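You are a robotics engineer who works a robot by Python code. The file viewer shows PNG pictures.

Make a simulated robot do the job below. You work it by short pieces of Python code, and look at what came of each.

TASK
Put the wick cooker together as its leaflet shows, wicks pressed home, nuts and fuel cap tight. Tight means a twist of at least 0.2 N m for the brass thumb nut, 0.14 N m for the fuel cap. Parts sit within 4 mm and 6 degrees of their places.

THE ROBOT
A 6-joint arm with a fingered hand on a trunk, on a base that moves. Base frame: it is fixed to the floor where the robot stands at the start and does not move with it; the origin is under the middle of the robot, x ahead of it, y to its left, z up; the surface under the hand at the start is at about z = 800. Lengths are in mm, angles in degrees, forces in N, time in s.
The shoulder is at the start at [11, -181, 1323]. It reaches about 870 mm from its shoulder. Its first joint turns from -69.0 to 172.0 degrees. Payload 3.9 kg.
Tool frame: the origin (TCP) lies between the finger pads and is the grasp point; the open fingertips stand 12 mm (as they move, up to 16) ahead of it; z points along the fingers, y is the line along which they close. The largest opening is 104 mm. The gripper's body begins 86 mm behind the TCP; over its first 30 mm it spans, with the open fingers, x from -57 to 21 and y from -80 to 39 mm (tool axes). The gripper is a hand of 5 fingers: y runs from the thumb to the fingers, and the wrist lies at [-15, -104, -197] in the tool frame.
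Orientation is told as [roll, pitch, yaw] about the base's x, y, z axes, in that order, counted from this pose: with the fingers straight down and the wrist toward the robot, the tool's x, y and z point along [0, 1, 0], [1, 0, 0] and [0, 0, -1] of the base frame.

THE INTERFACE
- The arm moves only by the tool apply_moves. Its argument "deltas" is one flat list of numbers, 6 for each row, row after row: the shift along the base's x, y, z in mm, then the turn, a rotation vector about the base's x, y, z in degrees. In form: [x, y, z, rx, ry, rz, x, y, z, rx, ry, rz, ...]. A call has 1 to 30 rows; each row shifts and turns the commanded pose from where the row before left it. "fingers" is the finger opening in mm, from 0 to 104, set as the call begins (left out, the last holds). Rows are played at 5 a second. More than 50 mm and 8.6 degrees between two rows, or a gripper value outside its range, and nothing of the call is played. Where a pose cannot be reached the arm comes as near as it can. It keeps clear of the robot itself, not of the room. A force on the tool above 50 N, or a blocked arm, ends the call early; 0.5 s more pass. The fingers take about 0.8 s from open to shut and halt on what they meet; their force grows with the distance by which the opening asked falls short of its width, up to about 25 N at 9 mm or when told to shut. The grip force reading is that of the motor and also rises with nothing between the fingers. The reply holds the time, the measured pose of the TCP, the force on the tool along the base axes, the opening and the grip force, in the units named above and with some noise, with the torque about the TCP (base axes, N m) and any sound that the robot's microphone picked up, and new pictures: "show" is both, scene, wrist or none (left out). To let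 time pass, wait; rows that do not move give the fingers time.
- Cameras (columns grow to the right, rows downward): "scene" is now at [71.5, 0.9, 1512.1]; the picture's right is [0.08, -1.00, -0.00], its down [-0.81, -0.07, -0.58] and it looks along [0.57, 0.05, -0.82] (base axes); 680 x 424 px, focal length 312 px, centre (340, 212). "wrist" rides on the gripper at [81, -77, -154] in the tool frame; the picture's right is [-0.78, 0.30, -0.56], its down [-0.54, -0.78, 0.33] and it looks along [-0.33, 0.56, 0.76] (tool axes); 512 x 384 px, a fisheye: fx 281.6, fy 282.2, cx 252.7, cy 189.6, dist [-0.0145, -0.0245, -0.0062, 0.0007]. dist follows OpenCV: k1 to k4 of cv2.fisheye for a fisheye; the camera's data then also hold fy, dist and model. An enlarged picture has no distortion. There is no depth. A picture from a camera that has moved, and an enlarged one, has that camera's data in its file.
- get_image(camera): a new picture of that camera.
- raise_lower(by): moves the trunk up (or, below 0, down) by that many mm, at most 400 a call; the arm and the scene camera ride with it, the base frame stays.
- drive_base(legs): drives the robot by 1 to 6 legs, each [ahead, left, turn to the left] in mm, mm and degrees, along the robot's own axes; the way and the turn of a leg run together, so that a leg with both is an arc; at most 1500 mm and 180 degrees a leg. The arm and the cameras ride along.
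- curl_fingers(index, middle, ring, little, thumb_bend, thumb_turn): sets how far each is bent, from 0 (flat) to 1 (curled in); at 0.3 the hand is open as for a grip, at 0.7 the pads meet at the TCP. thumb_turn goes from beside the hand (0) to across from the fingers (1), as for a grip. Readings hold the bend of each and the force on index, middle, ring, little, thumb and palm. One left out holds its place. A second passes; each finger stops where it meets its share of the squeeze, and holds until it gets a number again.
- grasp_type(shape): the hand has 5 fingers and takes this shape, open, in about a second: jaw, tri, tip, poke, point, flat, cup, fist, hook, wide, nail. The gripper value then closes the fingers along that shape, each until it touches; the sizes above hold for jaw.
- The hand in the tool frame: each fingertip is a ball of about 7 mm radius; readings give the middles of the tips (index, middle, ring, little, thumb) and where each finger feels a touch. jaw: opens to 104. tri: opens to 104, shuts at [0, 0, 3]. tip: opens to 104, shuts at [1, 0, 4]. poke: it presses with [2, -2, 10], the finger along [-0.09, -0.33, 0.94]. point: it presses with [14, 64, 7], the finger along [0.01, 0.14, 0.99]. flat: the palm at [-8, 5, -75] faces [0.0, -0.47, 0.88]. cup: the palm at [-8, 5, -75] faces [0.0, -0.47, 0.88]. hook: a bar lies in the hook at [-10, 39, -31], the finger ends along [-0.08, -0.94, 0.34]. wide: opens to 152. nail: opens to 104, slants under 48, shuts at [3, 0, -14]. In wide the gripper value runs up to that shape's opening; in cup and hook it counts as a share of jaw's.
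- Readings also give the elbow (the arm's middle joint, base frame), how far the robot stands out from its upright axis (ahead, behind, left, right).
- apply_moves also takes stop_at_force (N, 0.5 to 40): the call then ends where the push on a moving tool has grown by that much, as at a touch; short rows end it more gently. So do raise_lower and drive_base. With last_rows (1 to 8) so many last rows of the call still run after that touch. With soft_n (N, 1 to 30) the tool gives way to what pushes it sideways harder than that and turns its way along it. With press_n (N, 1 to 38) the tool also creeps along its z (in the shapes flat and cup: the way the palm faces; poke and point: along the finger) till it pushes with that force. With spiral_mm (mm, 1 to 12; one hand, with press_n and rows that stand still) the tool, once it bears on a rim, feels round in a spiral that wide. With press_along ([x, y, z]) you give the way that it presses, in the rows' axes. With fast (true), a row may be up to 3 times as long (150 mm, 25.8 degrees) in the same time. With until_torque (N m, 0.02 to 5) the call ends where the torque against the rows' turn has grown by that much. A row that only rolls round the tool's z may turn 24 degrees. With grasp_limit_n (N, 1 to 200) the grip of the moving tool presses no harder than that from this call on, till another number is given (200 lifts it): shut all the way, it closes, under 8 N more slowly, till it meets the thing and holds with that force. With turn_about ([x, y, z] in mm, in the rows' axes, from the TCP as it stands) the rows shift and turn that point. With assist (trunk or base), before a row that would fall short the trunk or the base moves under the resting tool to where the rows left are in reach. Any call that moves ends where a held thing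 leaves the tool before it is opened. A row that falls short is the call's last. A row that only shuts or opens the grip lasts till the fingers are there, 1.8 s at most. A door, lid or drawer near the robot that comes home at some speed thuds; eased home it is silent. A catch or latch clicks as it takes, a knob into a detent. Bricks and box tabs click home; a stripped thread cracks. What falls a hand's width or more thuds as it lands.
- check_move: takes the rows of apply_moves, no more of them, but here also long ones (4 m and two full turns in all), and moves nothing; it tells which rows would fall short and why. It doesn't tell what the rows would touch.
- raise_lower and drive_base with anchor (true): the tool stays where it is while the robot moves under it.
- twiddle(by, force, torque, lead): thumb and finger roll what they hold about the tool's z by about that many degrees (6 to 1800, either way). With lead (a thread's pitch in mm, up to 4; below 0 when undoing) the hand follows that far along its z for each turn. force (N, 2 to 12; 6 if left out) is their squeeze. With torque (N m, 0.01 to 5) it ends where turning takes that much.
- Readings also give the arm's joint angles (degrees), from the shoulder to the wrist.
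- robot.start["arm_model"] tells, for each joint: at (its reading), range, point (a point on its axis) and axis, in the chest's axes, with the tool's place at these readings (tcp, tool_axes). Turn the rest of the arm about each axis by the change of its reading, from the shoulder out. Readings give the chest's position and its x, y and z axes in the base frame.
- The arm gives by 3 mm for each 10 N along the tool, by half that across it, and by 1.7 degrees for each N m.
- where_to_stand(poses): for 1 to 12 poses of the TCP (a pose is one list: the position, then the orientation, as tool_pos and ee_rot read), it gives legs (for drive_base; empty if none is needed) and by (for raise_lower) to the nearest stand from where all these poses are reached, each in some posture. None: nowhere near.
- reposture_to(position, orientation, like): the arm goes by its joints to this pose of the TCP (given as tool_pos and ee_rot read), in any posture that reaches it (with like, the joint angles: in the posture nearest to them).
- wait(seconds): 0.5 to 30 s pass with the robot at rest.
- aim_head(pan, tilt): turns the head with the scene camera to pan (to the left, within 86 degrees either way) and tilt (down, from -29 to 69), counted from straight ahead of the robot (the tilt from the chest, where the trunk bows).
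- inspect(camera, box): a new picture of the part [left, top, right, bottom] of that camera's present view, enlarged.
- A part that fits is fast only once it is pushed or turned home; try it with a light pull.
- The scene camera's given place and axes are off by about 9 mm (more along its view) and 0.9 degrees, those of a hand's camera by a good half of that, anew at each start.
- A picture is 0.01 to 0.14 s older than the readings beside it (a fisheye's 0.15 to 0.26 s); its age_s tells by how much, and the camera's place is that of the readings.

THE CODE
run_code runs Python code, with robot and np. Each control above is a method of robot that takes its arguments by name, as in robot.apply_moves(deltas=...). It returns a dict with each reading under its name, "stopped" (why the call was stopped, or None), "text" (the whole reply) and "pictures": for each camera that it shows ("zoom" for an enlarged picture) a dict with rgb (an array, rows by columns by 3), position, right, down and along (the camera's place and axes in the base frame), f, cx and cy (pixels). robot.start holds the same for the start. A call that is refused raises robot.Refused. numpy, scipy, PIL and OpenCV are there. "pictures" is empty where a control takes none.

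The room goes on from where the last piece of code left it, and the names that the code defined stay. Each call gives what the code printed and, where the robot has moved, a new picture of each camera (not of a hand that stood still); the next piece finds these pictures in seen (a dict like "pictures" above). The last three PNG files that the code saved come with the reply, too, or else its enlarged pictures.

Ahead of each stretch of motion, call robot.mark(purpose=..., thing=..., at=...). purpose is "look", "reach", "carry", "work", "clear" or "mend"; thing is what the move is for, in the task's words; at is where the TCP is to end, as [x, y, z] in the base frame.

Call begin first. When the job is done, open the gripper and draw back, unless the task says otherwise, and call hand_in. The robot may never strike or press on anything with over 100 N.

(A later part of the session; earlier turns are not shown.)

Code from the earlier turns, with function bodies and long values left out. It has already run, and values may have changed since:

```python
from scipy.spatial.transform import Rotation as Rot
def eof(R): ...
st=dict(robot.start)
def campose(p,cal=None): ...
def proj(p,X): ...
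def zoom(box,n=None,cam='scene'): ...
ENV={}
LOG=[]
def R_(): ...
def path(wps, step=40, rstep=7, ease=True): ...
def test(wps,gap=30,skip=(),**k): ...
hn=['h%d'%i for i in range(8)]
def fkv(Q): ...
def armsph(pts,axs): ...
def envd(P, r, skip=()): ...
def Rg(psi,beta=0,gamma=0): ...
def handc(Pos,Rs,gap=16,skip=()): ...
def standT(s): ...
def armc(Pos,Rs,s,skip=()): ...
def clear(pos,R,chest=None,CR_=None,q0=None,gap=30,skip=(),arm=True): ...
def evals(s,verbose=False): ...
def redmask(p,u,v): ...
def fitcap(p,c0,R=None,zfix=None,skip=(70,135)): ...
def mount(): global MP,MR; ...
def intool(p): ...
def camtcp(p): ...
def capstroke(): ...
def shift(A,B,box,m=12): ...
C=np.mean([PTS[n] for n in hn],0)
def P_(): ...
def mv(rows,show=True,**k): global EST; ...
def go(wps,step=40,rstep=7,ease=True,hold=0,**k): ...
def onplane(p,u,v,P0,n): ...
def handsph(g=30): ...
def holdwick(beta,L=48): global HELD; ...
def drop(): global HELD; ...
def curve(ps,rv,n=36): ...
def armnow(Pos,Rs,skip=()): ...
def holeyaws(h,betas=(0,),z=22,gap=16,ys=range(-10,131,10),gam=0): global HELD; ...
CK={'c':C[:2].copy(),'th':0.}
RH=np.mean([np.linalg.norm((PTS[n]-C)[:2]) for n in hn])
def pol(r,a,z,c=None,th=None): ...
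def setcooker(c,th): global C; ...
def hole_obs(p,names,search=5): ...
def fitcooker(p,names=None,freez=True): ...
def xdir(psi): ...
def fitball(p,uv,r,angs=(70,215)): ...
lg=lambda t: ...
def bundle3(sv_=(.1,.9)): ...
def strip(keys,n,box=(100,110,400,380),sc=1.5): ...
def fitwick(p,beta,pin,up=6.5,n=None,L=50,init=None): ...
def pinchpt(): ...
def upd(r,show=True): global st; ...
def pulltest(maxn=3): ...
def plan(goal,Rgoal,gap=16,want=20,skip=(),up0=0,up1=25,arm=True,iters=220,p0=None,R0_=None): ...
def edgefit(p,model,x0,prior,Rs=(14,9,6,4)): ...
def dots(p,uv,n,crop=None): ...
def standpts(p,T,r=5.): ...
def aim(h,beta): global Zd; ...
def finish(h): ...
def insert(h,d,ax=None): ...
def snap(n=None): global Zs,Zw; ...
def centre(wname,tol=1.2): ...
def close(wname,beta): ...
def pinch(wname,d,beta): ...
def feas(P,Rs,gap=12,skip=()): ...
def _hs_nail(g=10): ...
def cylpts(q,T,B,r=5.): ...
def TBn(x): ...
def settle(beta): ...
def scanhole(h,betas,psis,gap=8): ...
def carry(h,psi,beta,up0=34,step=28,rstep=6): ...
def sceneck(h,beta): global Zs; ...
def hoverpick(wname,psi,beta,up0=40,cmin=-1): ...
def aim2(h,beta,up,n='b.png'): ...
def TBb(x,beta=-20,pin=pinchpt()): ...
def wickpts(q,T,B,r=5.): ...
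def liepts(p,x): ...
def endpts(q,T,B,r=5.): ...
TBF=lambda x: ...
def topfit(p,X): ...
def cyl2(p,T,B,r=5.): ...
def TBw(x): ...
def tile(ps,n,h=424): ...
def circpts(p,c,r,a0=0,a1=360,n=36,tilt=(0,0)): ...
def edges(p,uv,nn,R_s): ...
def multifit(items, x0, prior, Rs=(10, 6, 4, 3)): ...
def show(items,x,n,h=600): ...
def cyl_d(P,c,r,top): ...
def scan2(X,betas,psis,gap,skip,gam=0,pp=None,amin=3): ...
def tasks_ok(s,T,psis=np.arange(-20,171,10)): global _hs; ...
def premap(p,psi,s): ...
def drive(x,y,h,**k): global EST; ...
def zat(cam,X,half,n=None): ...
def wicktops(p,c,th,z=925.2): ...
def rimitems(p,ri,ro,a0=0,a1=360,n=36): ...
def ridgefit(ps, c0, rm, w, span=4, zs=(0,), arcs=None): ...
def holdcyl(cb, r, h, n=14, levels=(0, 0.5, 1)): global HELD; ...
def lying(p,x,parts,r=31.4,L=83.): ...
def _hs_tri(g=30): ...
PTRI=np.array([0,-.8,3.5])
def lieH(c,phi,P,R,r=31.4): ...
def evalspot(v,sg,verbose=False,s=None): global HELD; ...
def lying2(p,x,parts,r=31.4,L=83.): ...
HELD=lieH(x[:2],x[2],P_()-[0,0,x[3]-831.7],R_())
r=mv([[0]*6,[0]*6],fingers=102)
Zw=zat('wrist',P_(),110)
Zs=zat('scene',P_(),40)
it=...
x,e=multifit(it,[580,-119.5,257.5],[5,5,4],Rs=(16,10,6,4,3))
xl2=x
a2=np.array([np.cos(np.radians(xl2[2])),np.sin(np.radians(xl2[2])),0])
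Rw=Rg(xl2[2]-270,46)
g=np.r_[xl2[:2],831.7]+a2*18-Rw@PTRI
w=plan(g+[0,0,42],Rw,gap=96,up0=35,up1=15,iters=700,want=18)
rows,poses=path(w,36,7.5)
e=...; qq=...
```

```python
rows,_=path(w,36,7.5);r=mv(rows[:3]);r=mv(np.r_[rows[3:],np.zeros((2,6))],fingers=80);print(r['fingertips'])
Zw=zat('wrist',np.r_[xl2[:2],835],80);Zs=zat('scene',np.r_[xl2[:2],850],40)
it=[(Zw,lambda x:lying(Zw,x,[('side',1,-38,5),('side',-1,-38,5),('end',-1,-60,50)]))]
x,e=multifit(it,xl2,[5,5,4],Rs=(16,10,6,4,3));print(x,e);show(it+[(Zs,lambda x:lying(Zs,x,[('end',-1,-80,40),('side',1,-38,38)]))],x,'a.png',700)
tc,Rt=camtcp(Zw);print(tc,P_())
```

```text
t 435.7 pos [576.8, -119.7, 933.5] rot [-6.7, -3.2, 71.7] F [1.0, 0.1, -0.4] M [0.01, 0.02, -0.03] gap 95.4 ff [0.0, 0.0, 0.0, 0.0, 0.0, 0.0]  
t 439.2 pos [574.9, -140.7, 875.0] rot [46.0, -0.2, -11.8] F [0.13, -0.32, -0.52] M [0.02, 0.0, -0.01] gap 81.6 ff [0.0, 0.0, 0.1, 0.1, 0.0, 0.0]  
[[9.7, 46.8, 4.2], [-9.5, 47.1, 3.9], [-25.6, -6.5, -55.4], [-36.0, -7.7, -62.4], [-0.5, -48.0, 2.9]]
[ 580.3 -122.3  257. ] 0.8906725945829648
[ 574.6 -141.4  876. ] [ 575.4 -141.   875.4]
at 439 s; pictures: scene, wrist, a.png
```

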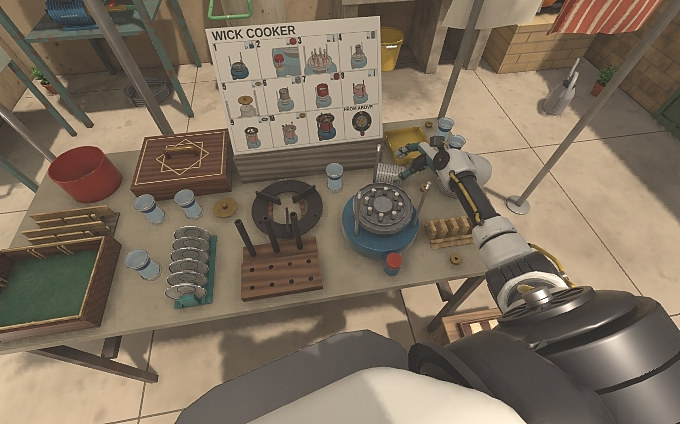

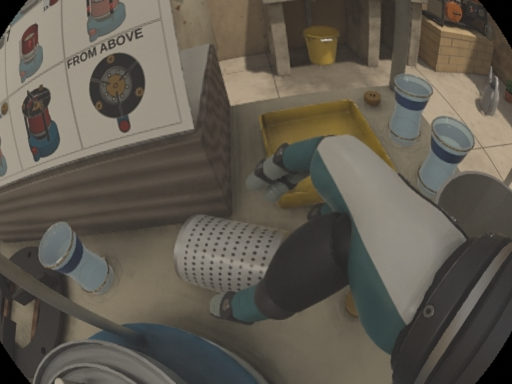

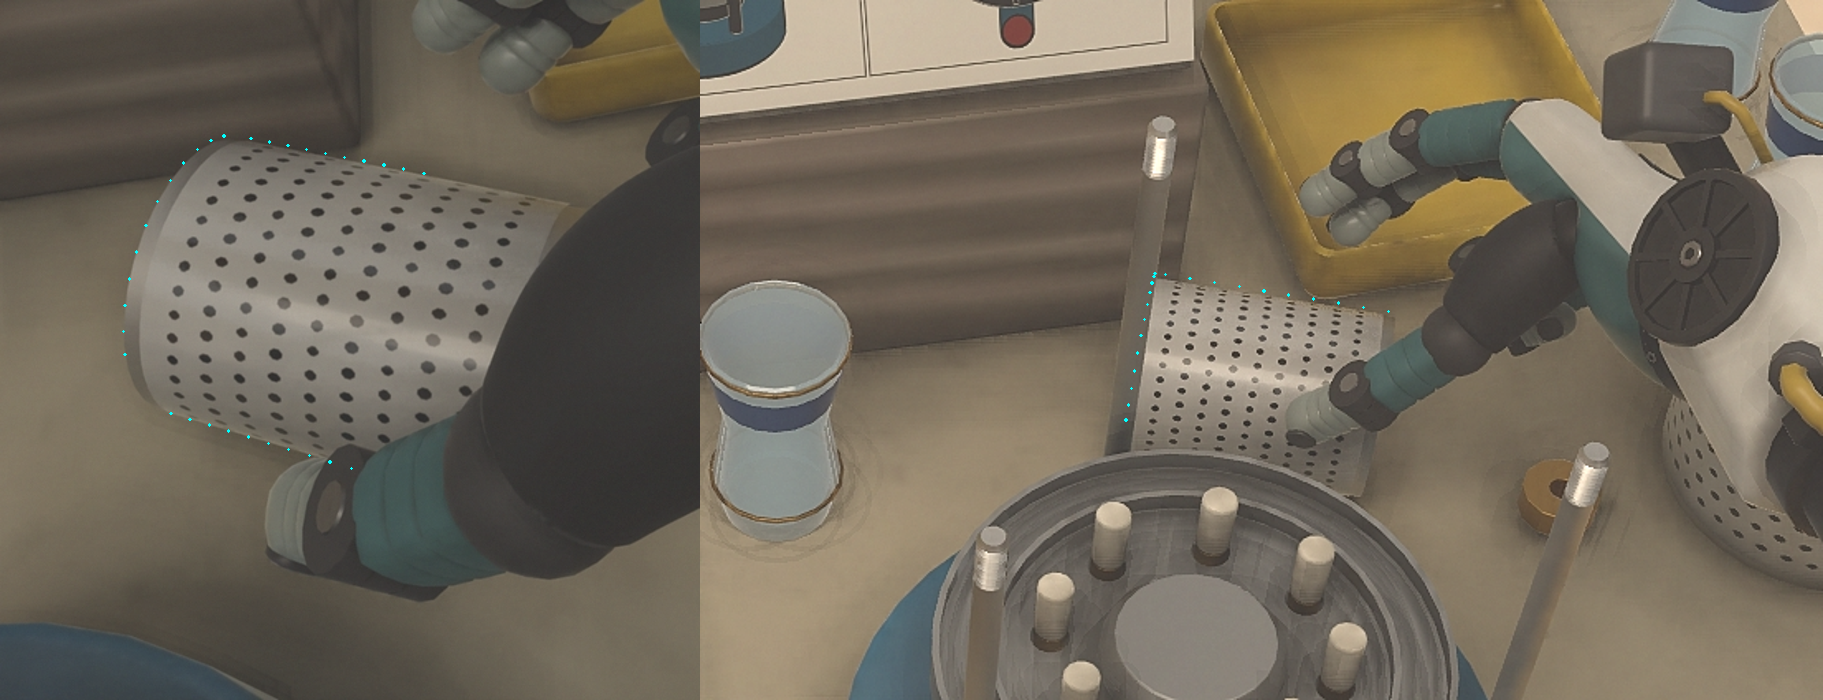

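```python
Rn=R_();g2=np.r_[579.8,-122.3,830.5]+a2*17.5-Rn@np.array([0,-.5,3.6]);d=g2-P_();print(d)
r=mv([[d[0],d[1],-8,0,0,0]]+[[0,0,(d[2]+8)/3,0,0,0]]*3+[[0]*6],stop_at_force=2.5)
if not r['stopped']:
    r=mv(np.zeros((5,6)),fingers=0,grasp_limit_n=12);print(r['fingertips'],r.get('touch'))
Zw=zat('wrist',np.r_[xl2[:2],835],90);Zs=zat('scene',np.r_[xl2[:2],850],40);tile([Zs,Zw],'a.png',700)
```

```text
[  0.7  -1.1 -42.4]
t 442.2 pos [577.6, -142.6, 832.8] rot [46.1, -0.2, -11.7] F [0.3, 0.3, 0.0] M [-0.02, -0.01, 0.03] gap 81.6 ff [0.1, 0.1, 0.0, 0.1, 0.0, 0.0]  
t 444.5 pos [577.5, -143.0, 832.6] rot [46.0, -0.2, -11.7] F [0.08, -0.03, 0.0] M [0.02, 0.0, 0.02] gap 53.5 ff [5.2, 6.3, 0.0, 0.0, 11.5, 0.1]  
[[9.4, 32.4, 4.0], [-7.8, 32.2, 4.1], [-25.4, -6.1, -62.9], [-36.1, -6.6, -69.3], [-0.4, -37.9, 2.9]] [[7.8, 27.6, 4.6], [-7.4, 27.3, 3.9], None, None, [-0.3, -33.0, 2.7]]
at 445 s; pictures: scene, wrist, a.png
```

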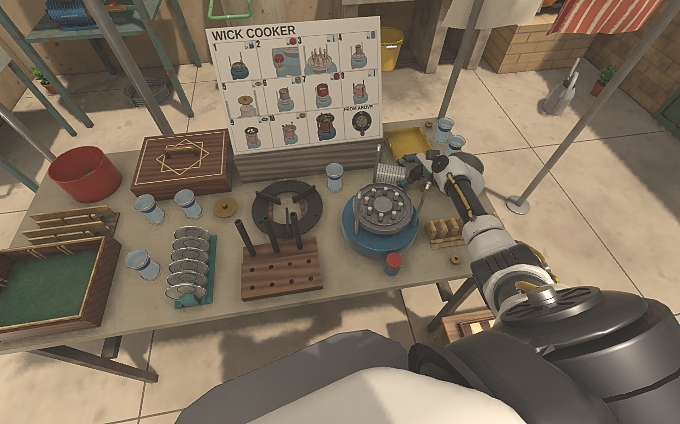

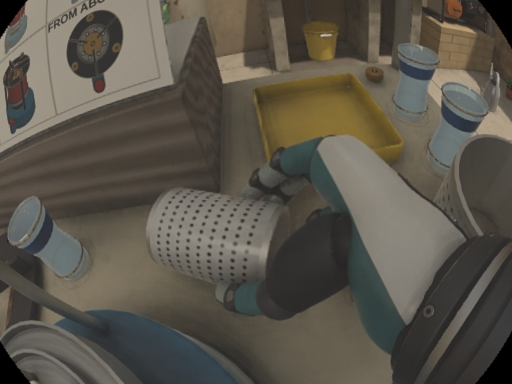

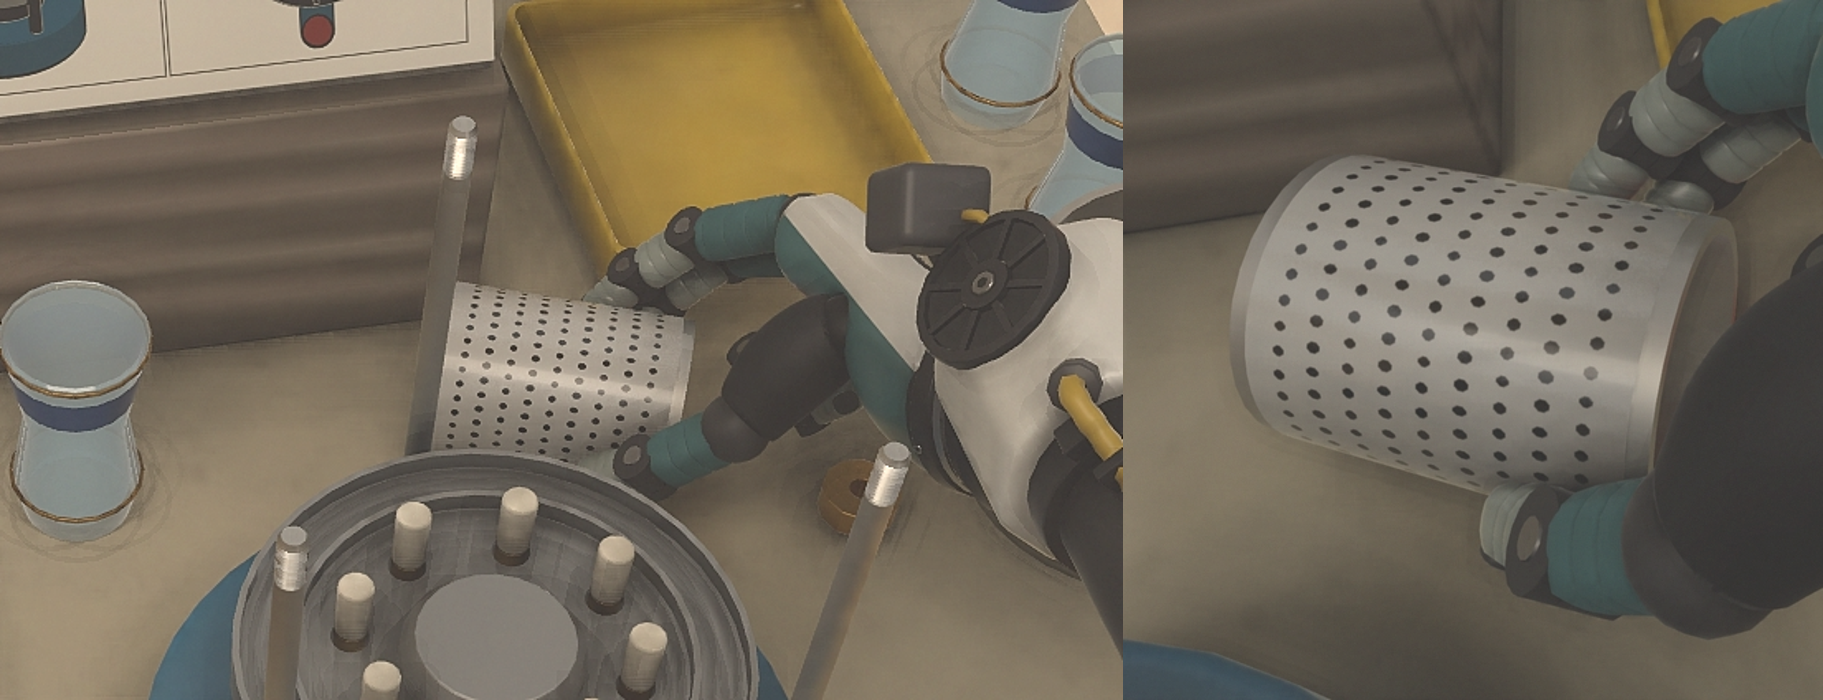

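```python
for i in range(3): ENV.pop('lie%d'%i,None)
robot.mark(purpose='carry',thing='inner sleeve',at=[413.,-77.6,960.])
WB=[135,170,305,305];Z0=zoom(WB,None,'wrist')
r=mv([[0,0,5,0,0,0],[0,0,10,0,0,0],[0,0,7,0,0,0],[0]*6,[0]*6]);print(r['fingertips'],r.get('touch'));Z1=zoom(WB,None,'wrist')
def heldcyl(q,x,parts,r,L,a0):
    # x: centre (tool), two small tilts; a0: axis toward the top end (tool)
    e1=np.cross([0,1,0],a0);e1/=np.linalg.norm(e1);e2=np.cross(a0,e1);a=a0+e1*np.radians(x[3])+e2*np.radians(x[4]);a=a/np.linalg.norm(a);c=np.array(x[:3])
    if parts is None: return c,a
    o,_=campose(q);v=c-o;v=v-a*(v@a);D=np.linalg.norm(v);f=v/D;s=np.cross(a,f);Q=[];N=[]
    for kind,sg,t0,t1 in parts:
        if kind=='side':
            n=sg*s*np.sqrt(1-(r/D)**2)-f*r/D
            for tt in np.linspace(t0,t1,10): Q.append(c+a*tt+r*n);N.append(n)
        else:
            for tt in np.radians(np.linspace(t0,t1,14)):
                n=-f*np.cos(tt)+s*np.sin(tt);Q.append(c+a*sg*L/2+r*n);N.append(a*sg if kind=='end' else n)
    Q=np.array(Q);uv=proj(q,Q);n=proj(q,Q+.5*np.array(N))-uv;return uv,n/np.linalg.norm(n,axis=1)[:,None]
q=intool(Z1);q.pop('_g',None);a0=Rn.T@a2;c0_=Rn.T@(np.r_[579.8,-122.3,831.7]-np.array(LOG[-2]['tool_pos']));print(a0,c0_)
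parts=[('side',1,-38,10),('side',-1,-38,10),('end',-1,-70,70),('end',1,-15,15)]
it=[(q,lambda x:heldcyl(q,x,parts[:3],31.2,83,a0))];xh,e=multifit(it,[*c0_,0,0],[3,3,3,4,4],Rs=(14,9,6,4,3));print(xh,e);show(it,xh,'a.png',700)
print(shift(Z0['rgb'],Z1['rgb'],(90,120,200,240)),shift(Z0['rgb'],Z1['rgb'],(260,150,380,280)))
```

```text
t 445.8 pos [576.1, -142.5, 855.4] rot [46.0, -0.2, -11.7] F [-0.28, -0.06, -0.65] M [-0.01, -0.02, -0.01] gap 53.4 ff [5.3, 6.3, 0.0, 0.0, 11.4, 0.0]  
[[9.4, 32.4, 4.0], [-9.1, 32.2, 4.0], [-25.4, -4.2, -65.0], [-37.2, -4.4, -71.3], [0.5, -38.4, 3.6]] [[9.1, 27.0, 3.7], [-8.8, 26.8, 4.5], None, None, [0.3, -33.4, 2.9]]
[-0.7 -0.  -0.7] [13.8 -2.  15.5]
[13.4 -1.5 19.8 -4.4 -2. ] 0.6512730175236754
(np.float64(-0.21), np.float64(-1.74), 0.91) (np.float64(-2.62), np.float64(-1.97), 0.94)
at 446 s; pictures: scene, wrist, a.png
```

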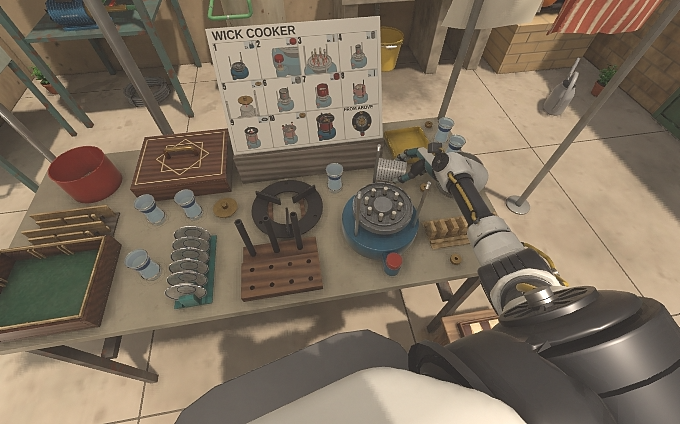

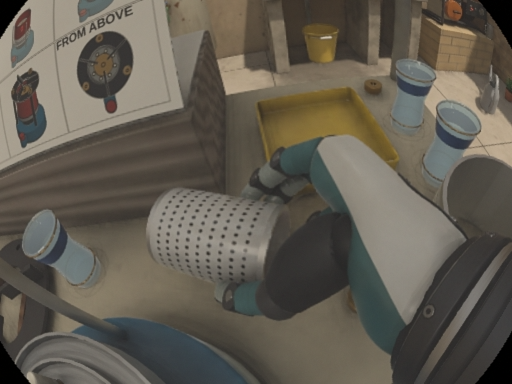

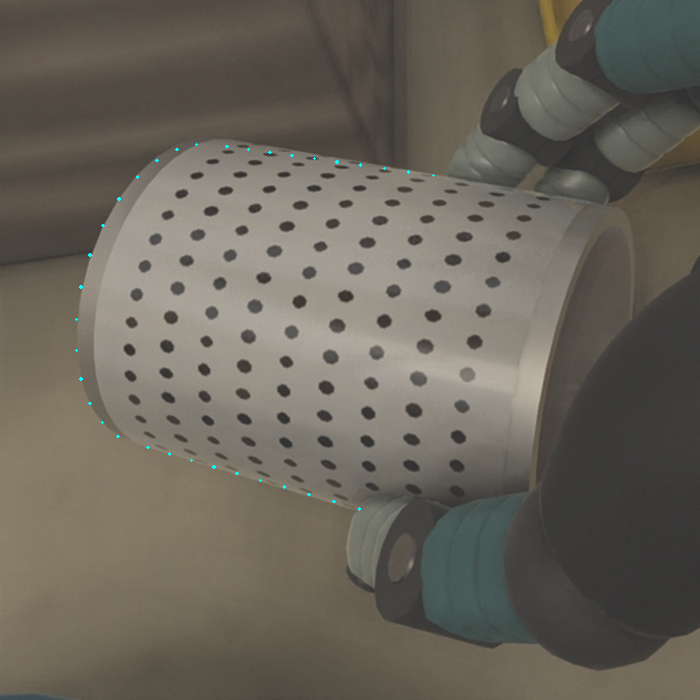

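```python
def holdtool(c,a,r,L,n=18):
    global HELD
    e1=np.cross([0,1,0],a);e1/=np.linalg.norm(e1);e2=np.cross(a,e1);t=np.linspace(0,2*np.pi,n,endpoint=False)
    W=np.concatenate([c+a*s+(r-3)*(np.outer(np.cos(t),e1)+np.outer(np.sin(t),e2)) for s in np.linspace(-L/2+3,L/2-3,4)]);HELD=np.c_[W,np.full(len(W),4.)]
def upright(a,psi):
    # tool orientation with yaw psi in which the tool vector a points straight up
    beta=np.degrees(np.arctan2(a[0],-a[2]));R=Rg(psi,beta);v=R@a;return Rot.from_rotvec(np.cross(v,[0,0,1.])).as_matrix()@R
cS=np.array([13.6,-2.3,16.5]);aS=a0.copy();holdtool(cS,aS,31.5,83)
Rw=upright(aS,92);g=np.r_[CK['c'],937+41.5]-Rw@cS;print(eof(Rw),g)
w=plan(g,Rw,gap=58,up0=50,up1=15,iters=900,want=20);ok,cl=test(w,gap=58,step=28,rstep=6.5)
rows,poses=path(w,28,6.5);qq=st['joint angles']
for p,R in poses:
    c,qq,e=clear(p,R,q0=qq,gap=58);print(p.round(),eof(R).round(),c[0],qq.round())
```

```text
[-44.   0.  92.] [411.2 -75.3 999.8]
plan [([577.0, -143.0, 905.0], [46.0, -0.0, -12.0]), ([560.0, -68.0, 1053.0], [14.0, -21.0, 25.0]), ([478.0, -14.0, 1077.0], [-31.0, -13.0, 76.0]), ([411.0, -75.0, 1015.0], [-44.0, 0.0, 92.0]), ([411.0, -75.0, 1000.0], [-44.0, 0.0, 92.0])]
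25 rows; every row is in reach ; clear [(12, 'h1', 'hand81'), (12, 'h2', 'hand79'), (12, 'h3', 'hand77'), (17, 'outer', 'hand60')] q [-21.  59.   0. 129.  45. -36. -48.]
[ 577. -143.  869.] [ 46.  -0. -12.] (17, 'outer', 'hand60') [ 16.  36.   0.  66.  67. -37.  19.]
[ 577. -143.  897.] [ 46.  -0. -12.] (23, 'rodR', 'arm') [ 14.  38.   0.  72.  64. -38.  26.]
[ 576. -141.  924.] [ 45.  -1. -11.] (25, 'lbox', 'hand68') [ 13.  40.   0.  78.  61. -40.  31.]
[ 575. -134.  951.] [43. -3. -8.] (31, 'leaf', 'hand68') [ 12.  41.   0.  83.  59. -42.  32.]
[ 574. -123.  976.] [40. -7. -4.] (36, 'leaf', 'hand68') [ 12.  42.   0.  87.  57. -44.  31.]
[ 572. -113.  996.] [ 36. -10.   0.] (37, 'leaf', 'hand3') [ 13.  43.   0.  90.  56. -46.  28.]
[ 570. -102. 1013.] [ 32. -13.   5.] (33, 'rodB', 'hand95') [ 14.  43.   0.  93.  55. -48.  24.]
[ 567.  -92. 1027.] [ 28. -16.  10.] (29, 'rodB', 'hand95') [ 15.  42.   0.  95.  54. -50.  20.]
[ 565.  -83. 1039.] [ 23. -18.  16.] (26, 'rodB', 'hand95') [ 16.  42.   0.  97.  53. -52.  15.]
[ 562.  -74. 1049.] [ 18. -20.  21.] (24, 'rodB', 'hand95') [ 17.  41.   0.  99.  53. -54.  10.]
[ 559.  -66. 1055.] [ 13. -22.  27.] (23, 'rodB', 'hand95') [ 17.  40.   0. 101.  52. -56.   4.]
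[ 554.  -58. 1059.] [  7. -22.  33.] (21, 'rodB', 'hand95') [ 18.  39.   0. 103.  51. -58.  -1.]
[ 547.  -49. 1063.] [  2. -23.  39.] (20, 'rodB', 'hand95') [ 18.  38.   0. 105.  51. -59.  -6.]
[ 539.  -41. 1067.] [ -4. -23.  45.] (20, 'rodB', 'hand34') [ 17.  37.   0. 107.  50. -61. -11.]
[ 530.  -34. 1070.] [ -9. -22.  51.] (20, 'rodB', 'hand96') [ 17.  37.   0. 110.  49. -63. -16.]
[ 519.  -27. 1073.] [-14. -21.  57.] (21, 'rodB', 'hand96') [ 16.  36.   0. 112.  48. -65. -21.]
[ 508.  -21. 1075.] [-19. -19.  63.] (23, 'rodB', 'hand97') [ 15.  35.   0. 115.  47. -66. -26.]
[ 496.  -17. 1076.] [-24. -17.  68.] (24, 'rodB', 'hand97') [ 14.  35.   0. 118.  47. -68. -31.]
[ 483.  -14. 1077.] [-29. -14.  74.] (26, 'rodB', 'hand97') [ 12.  35.   0. 121.  46. -69. -36.]
[ 469.  -17. 1075.] [-33. -11.  79.] (26, 'rodB', 'hand98') [ 10.  36.   0. 125.  47. -68. -40.]
[ 452.  -31. 1067.] [-37.  -8.  83.] (24, 'rodB', 'hand99') [  3.  43.   0. 128.  48. -63. -43.]
[ 435.  -49. 1054.] [-40.  -4.  87.] (30, 'rodB', 'hand99') [ -6.  53.   0. 131.  49. -52. -43.]
[ 420.  -65. 1037.] [-43.  -2.  90.] (36, 'rodL', 'hand6') [-18.  64.   0. 132.  46. -39. -40.]
[ 411.  -75. 1014.] [-44.   0.  92.] (20, 'rodL', 'hand7') [-23.  65.   0. 130.  42. -33. -41.]
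[ 411.  -75. 1000.] [-44.   0.  92.] (12, 'h1', 'hand81') [-21.  59.   0. 129.  45. -36. -48.]
at 446 s; pictures: scene, wrist
```

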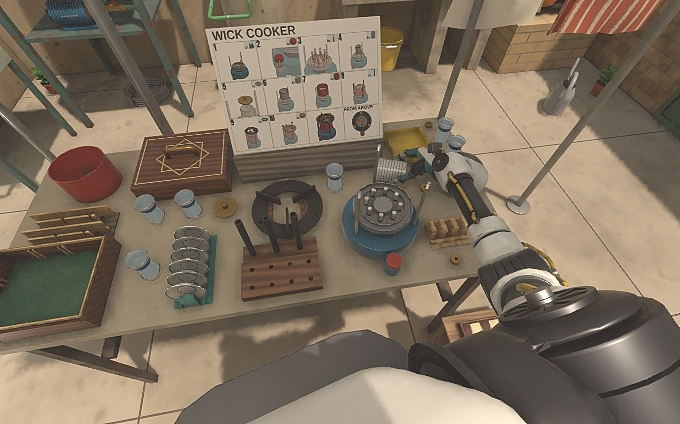

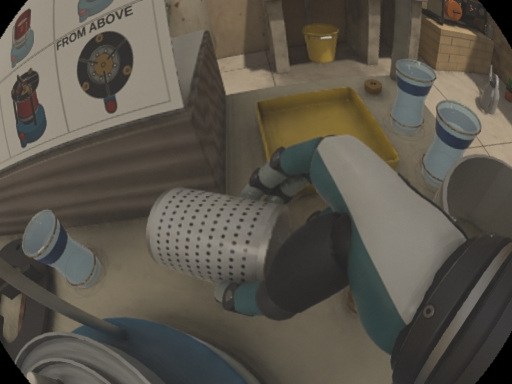

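```python
r=go(w,step=28,rstep=6.5,hold=3);print(r.get('touch'),r['joint angles'])
Zw=zat('wrist',C+[0,0,55],105);Zs=zat('scene',C+[0,0,55],34);tile([Zs,Zw],'a.png',700)
Z2=zoom(WB,None,'wrist');print(shift(Z1['rgb'],Z2['rgb'],(90,120,200,240),20),shift(Z1['rgb'],Z2['rgb'],(260,150,380,280),20))
```

```text
t 452.2 pos [411.1, -74.6, 999.1] rot [-43.9, -0.2, 92.2] F [0.09, 0.01, -1.05] M [0.0, 0.03, 0.05] gap 52.9 ff [5.2, 6.2, 0.0, 0.1, 11.3, 0.0]  
[[8.4, 27.1, 3.7], [-9.0, 27.0, 4.1], None, None, [-0.3, -33.6, 2.5]] [-20.1, 57.6, 0.0, 130.1, 44.7, -38.8, -48.7]
(np.float64(-0.63), np.float64(2.12), 0.94) (np.float64(0.93), np.float64(2.57), 0.93)
at 452 s; pictures: scene, wrist, a.png
```

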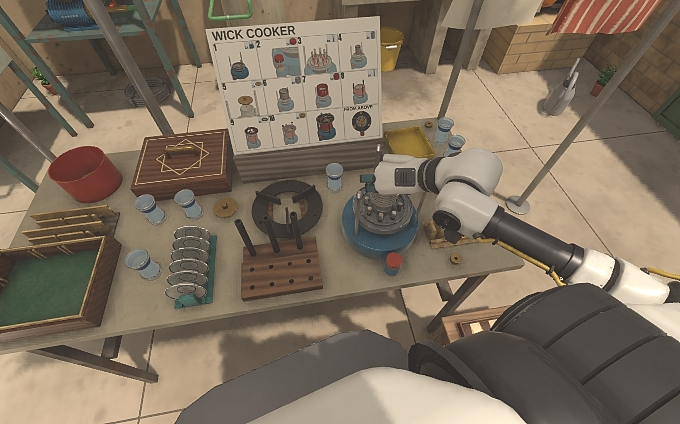

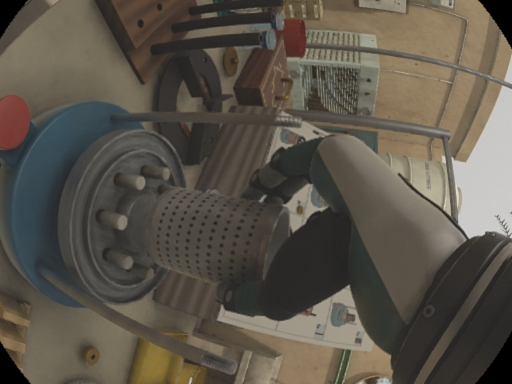

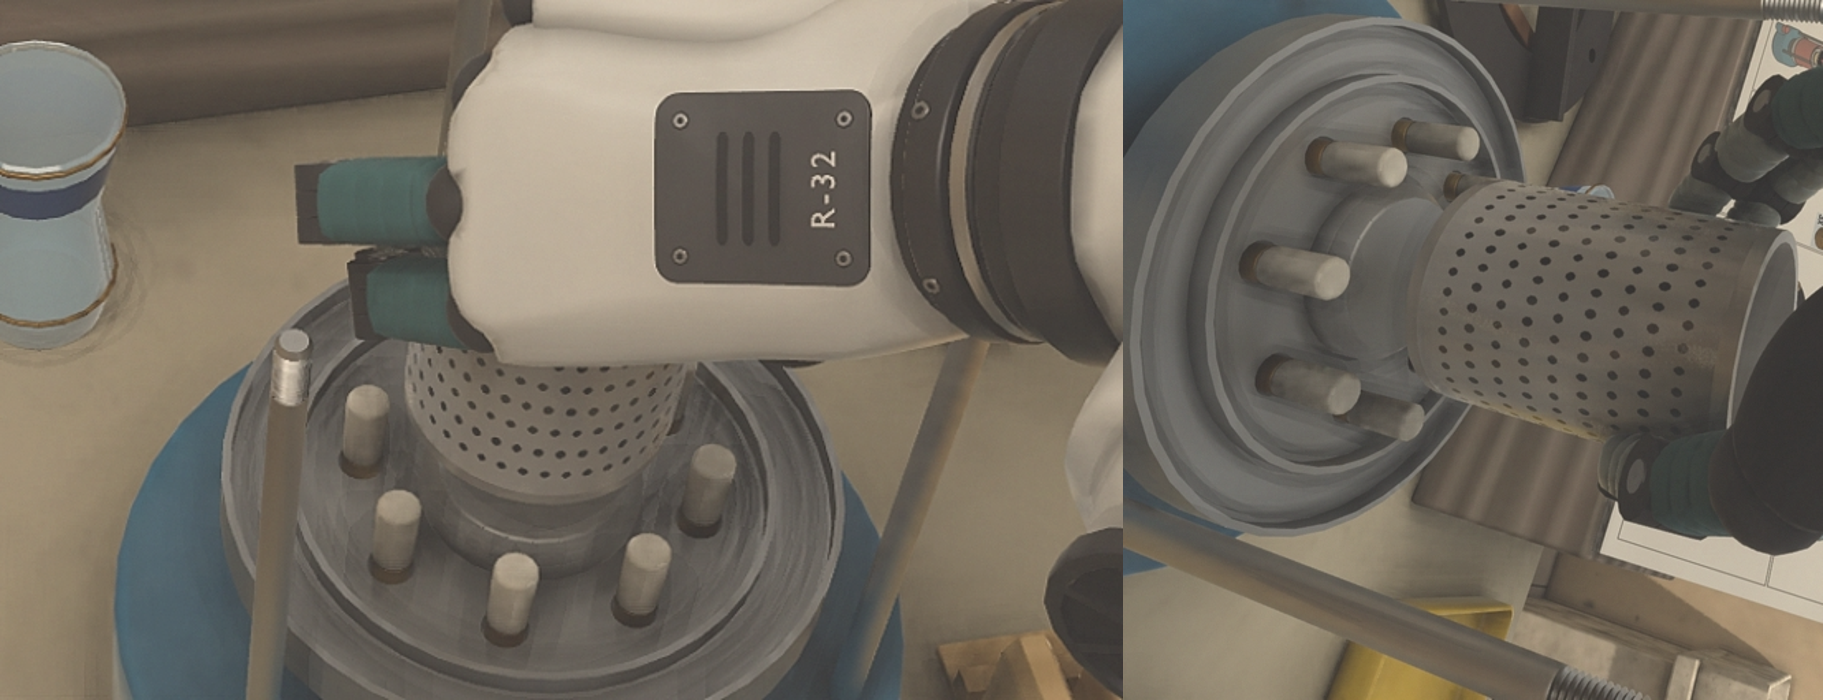

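```python
def standcyl(p,x,parts,r,L):
    # x: foot centre xyz, tilt x, tilt y (deg)
    a=np.array([np.radians(x[3]),np.radians(x[4]),1.]);a/=np.linalg.norm(a);c=np.array(x[:3])
    o,_=campose(p);v=c-o;v=v-a*(v@a);D=np.linalg.norm(v);f=v/D;s=np.cross(a,f);Q=[];N=[]   # s: to the viewer's left
    for kind,sg,t0,t1 in parts:
        if kind=='side':
            n=sg*s*np.sqrt(1-(r/D)**2)-f*r/D
            for tt in np.linspace(t0,t1,10): Q.append(c+a*tt+r*n);N.append(n)
        else:
            for tt in np.radians(np.linspace(t0,t1,16)):
                n=-f*np.cos(tt)+s*np.sin(tt);Q.append(c+a*sg+r*n);N.append(np.cross(a,n))
    Q=np.array(Q);N=np.array(N);uv=proj(p,Q);n=proj(p,Q+.5*N)-uv;n/=np.linalg.norm(n,axis=1)[:,None];k=0
    for kind,*_ in parts:
        m=10 if kind=='side' else 16
        if kind!='side': n[k:k+m]=np.c_[n[k:k+m,1],-n[k:k+m,0]]
        k+=m
    return uv,n
def wicksel(p,c,th,z,ids):
    U=[];N=[]
    for i in ids:
        uv,nn=standpts(p,pol(RH,22.5-45*i,z,c,th));U.append(uv);N.append(nn)
    return np.concatenate(U),np.concatenate(N)
cw,e1=multifit([(Zw,lambda x:wicksel(Zw,x[:2],x[2],925.2,(3,4,5,6)))],[*CK['c'],10],[4,4,1],Rs=(7,4,3,2));cs,e2=multifit([(Zs,lambda x:wicksel(Zs,x[:2],x[2],925.2,(2,3,4,5,6)))],[*CK['c'],10],[4,4,1],Rs=(7,4,3,2));print(cw,e1,cs,e2)
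dw=np.r_[cw[:2]-cs[:2],0,0,0]
it=[(Zw,lambda x:standcyl(Zw,x+dw,[('side',1,3,75),('side',-1,3,55),('arc',0,-70,70),('arc',83,-20,60)],31.2,83)),(Zs,lambda x:standcyl(Zs,x,[('arc',0,-75,85)],31.2,83))]
f0=P_()+R_()@(cS-aS*41.5);print(f0);x,e=multifit(it,[*f0,0,0],[4,4,4,3,3],Rs=(9,6,4,3,2));print(x,e);show(it,x,'a.png',700)
```

```text
[413.2 -76.9   9.7] 0.3615460227664641 [413.  -77.3   9.9] 0.32501790401270475
[412.8 -76.9 936.6]
[411.9 -76.3 937.9   1.3  -1.2] 0.5026495092476712
at 452 s; pictures: a.png
```

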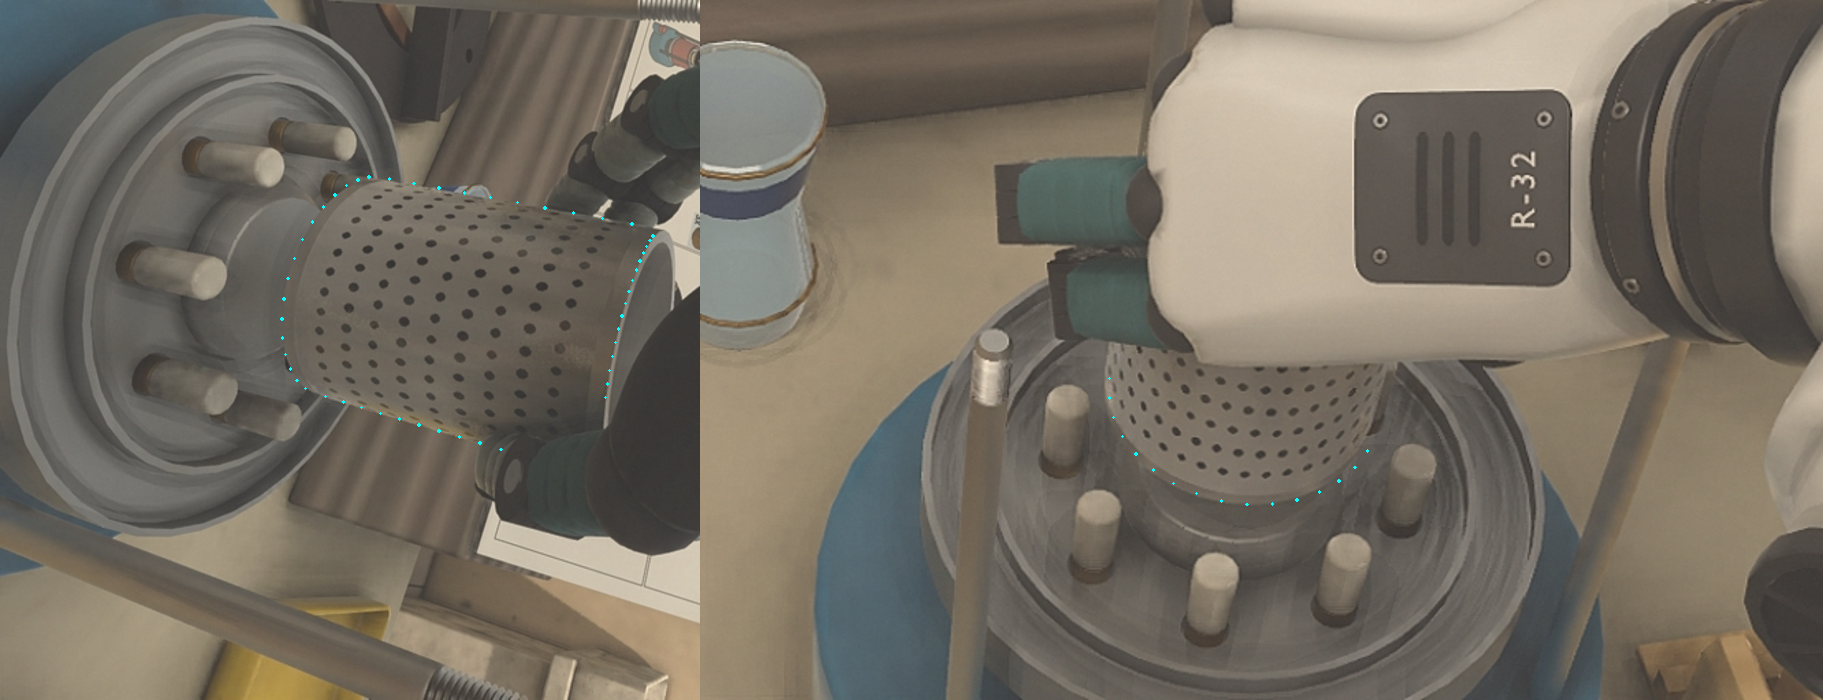

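```python
z0_=P_()[2];print(clear(P_()-[0,0,38],R_(),gap=76,skip=('burner','boss','tank')+tuple(hn))[0])
r=mv([[0,0,-5,-1.0,-1.1,0],[0,0,-6,0,0,0]]+[[0,0,-5,0,0,0]]*3+[[0,0,-3,0,0,0]]*6,stop_at_force=3.0);print('dropped',z0_-P_()[2],r.get('touch'))
Zw=zat('wrist',C+[0,0,35],105);Zs=zat('scene',C+[0,0,35],34)
it=[(Zw,lambda x:standcyl(Zw,x+dw,[('side',1,20,75),('side',-1,30,55),('arc',0,-60,60),('arc',83,-20,60)],31.2,83)),(Zs,lambda x:standcyl(Zs,x,[('arc',0,-75,75)],31.2,83))]
x,e=multifit(it,[413,-77.3,937.9-(z0_-P_()[2]),0,0],[4,4,4,3,3],Rs=(6,4,3,2));print(x,e);show(it,x,'a.png',700)
```

```text
[(14, 'rodL', 'hand7'), (18, 'rodR', 'hand40'), (50, 'rodB', 'hand118')]
t 454.8 pos [411.8, -74.7, 963.8] rot [-45.4, 0.9, 92.1] F [-0.4, 0.6, 0.2] M [-0.08, -0.01, -0.05] gap 52.8 ff [5.7, 6.0, 0.1, 0.0, 11.8, 0.0] STOP stopped in row 11: the force on the tool changed by as much as was ask 
dropped 35.621524557734915 [[9.0, 27.3, 4.2], [-9.7, 26.0, 4.9], None, None, [0.2, -33.0, 3.1]]
[412.8 -76.5 903.1  -0.3  -0.3] 0.36131451413835536
at 455 s; pictures: scene, wrist, a.png
```

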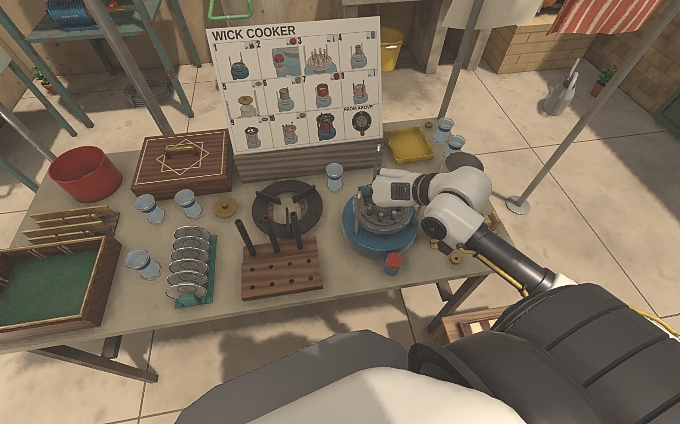

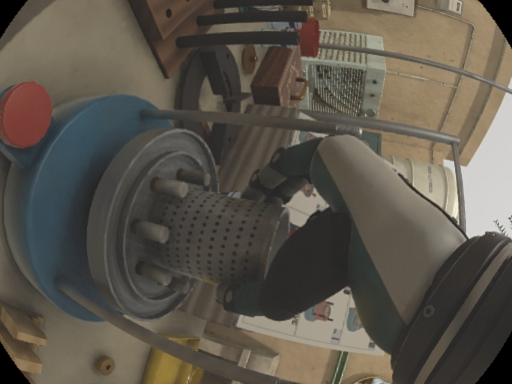

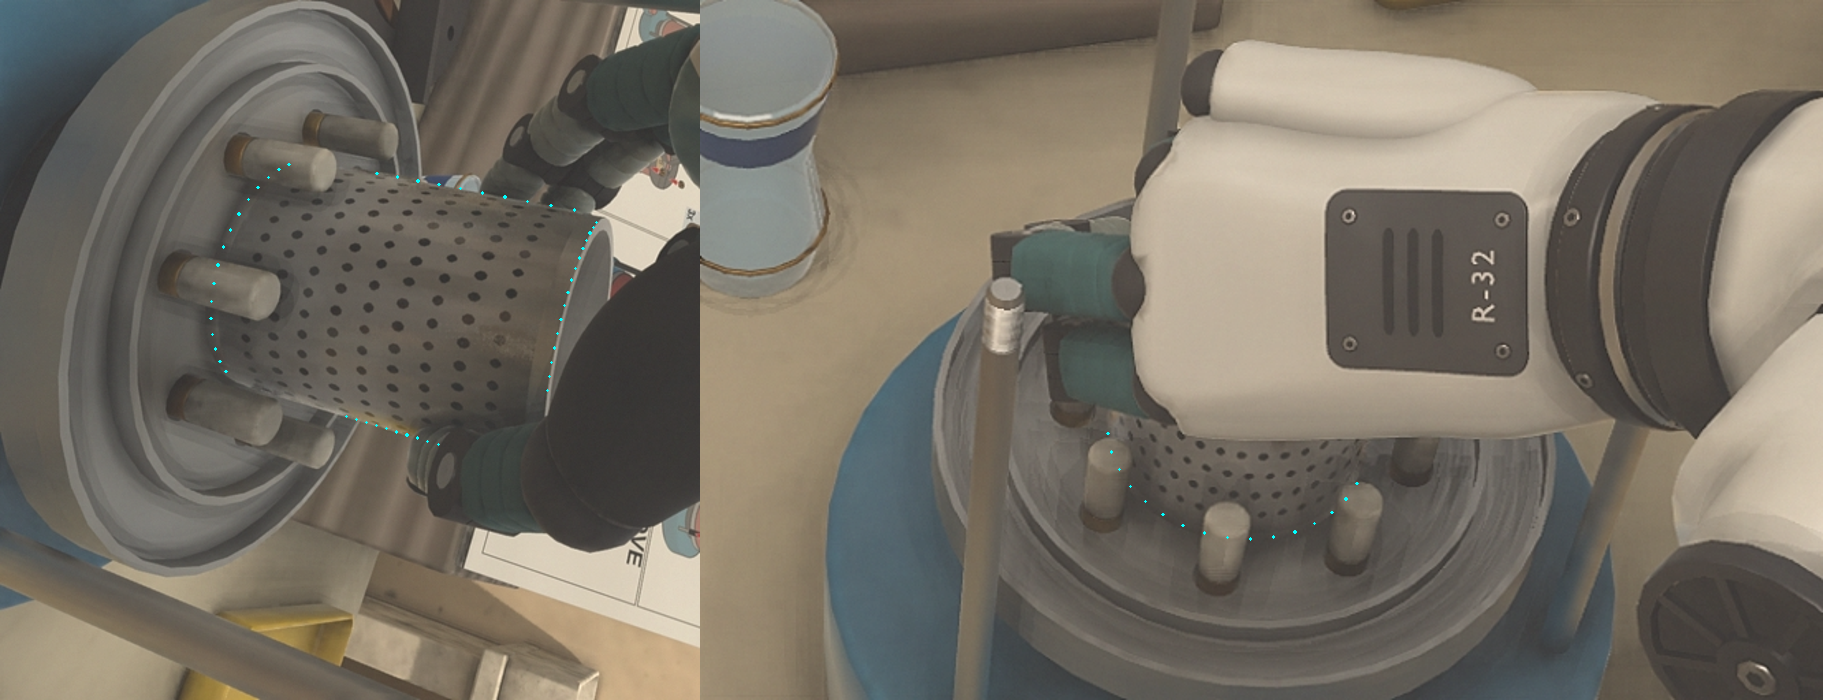

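```python
r=mv(np.zeros((2,6)),press_n=3,press_along=[0,0,-1],soft_n=1);
robot.mark(purpose='clear',thing='inner sleeve',at=[float(v) for v in P_()+[0,0,90]])
r=mv([[0]*6],fingers=76);drop();print(r.get('touch'),r['fingertips'])
Zw=zat('wrist',C+[0,0,35],105);Zs=zat('scene',C+[0,0,35],34)
it=[(Zw,lambda x:standcyl(Zw,x+dw,[('side',1,20,75),('side',-1,30,55),('arc',0,-60,60),('arc',83,-20,60)],31.2,83)),(Zs,lambda x:standcyl(Zs,x,[('arc',0,-75,75)],31.2,83))]
x,e=multifit(it,[413,-77.3,901,0,0],[4,4,4,3,3],Rs=(6,4,3,2));print(x,e);show(it,x,'a.png',700)
```

```text
t 455.6 pos [412.2, -74.8, 963.6] rot [-45.4, 0.9, 92.1] F [-0.6, -0.24, 1.26] M [-0.02, -0.01, -0.02] gap 52.8 ff [5.8, 6.2, 0.0, 0.1, 11.8, 0.0]  
t 456.9 pos [411.7, -75.9, 962.5] rot [-45.4, 0.8, 92.1] F [-0.17, -0.07, 0.88] M [-0.03, -0.01, -0.01] gap 76.2 ff [0.1, 0.1, 0.1, 0.1, 0.1, 0.0]  
None [[9.4, 44.7, 4.0], [-9.3, 44.9, 4.0], [-25.2, -6.6, -56.8], [-36.8, -7.1, -63.8], [-0.1, -46.8, 3.1]]
[412.8 -76.9 902.1   1.4   0.4] 0.5360579487325428
at 457 s; pictures: scene, wrist, a.png
```

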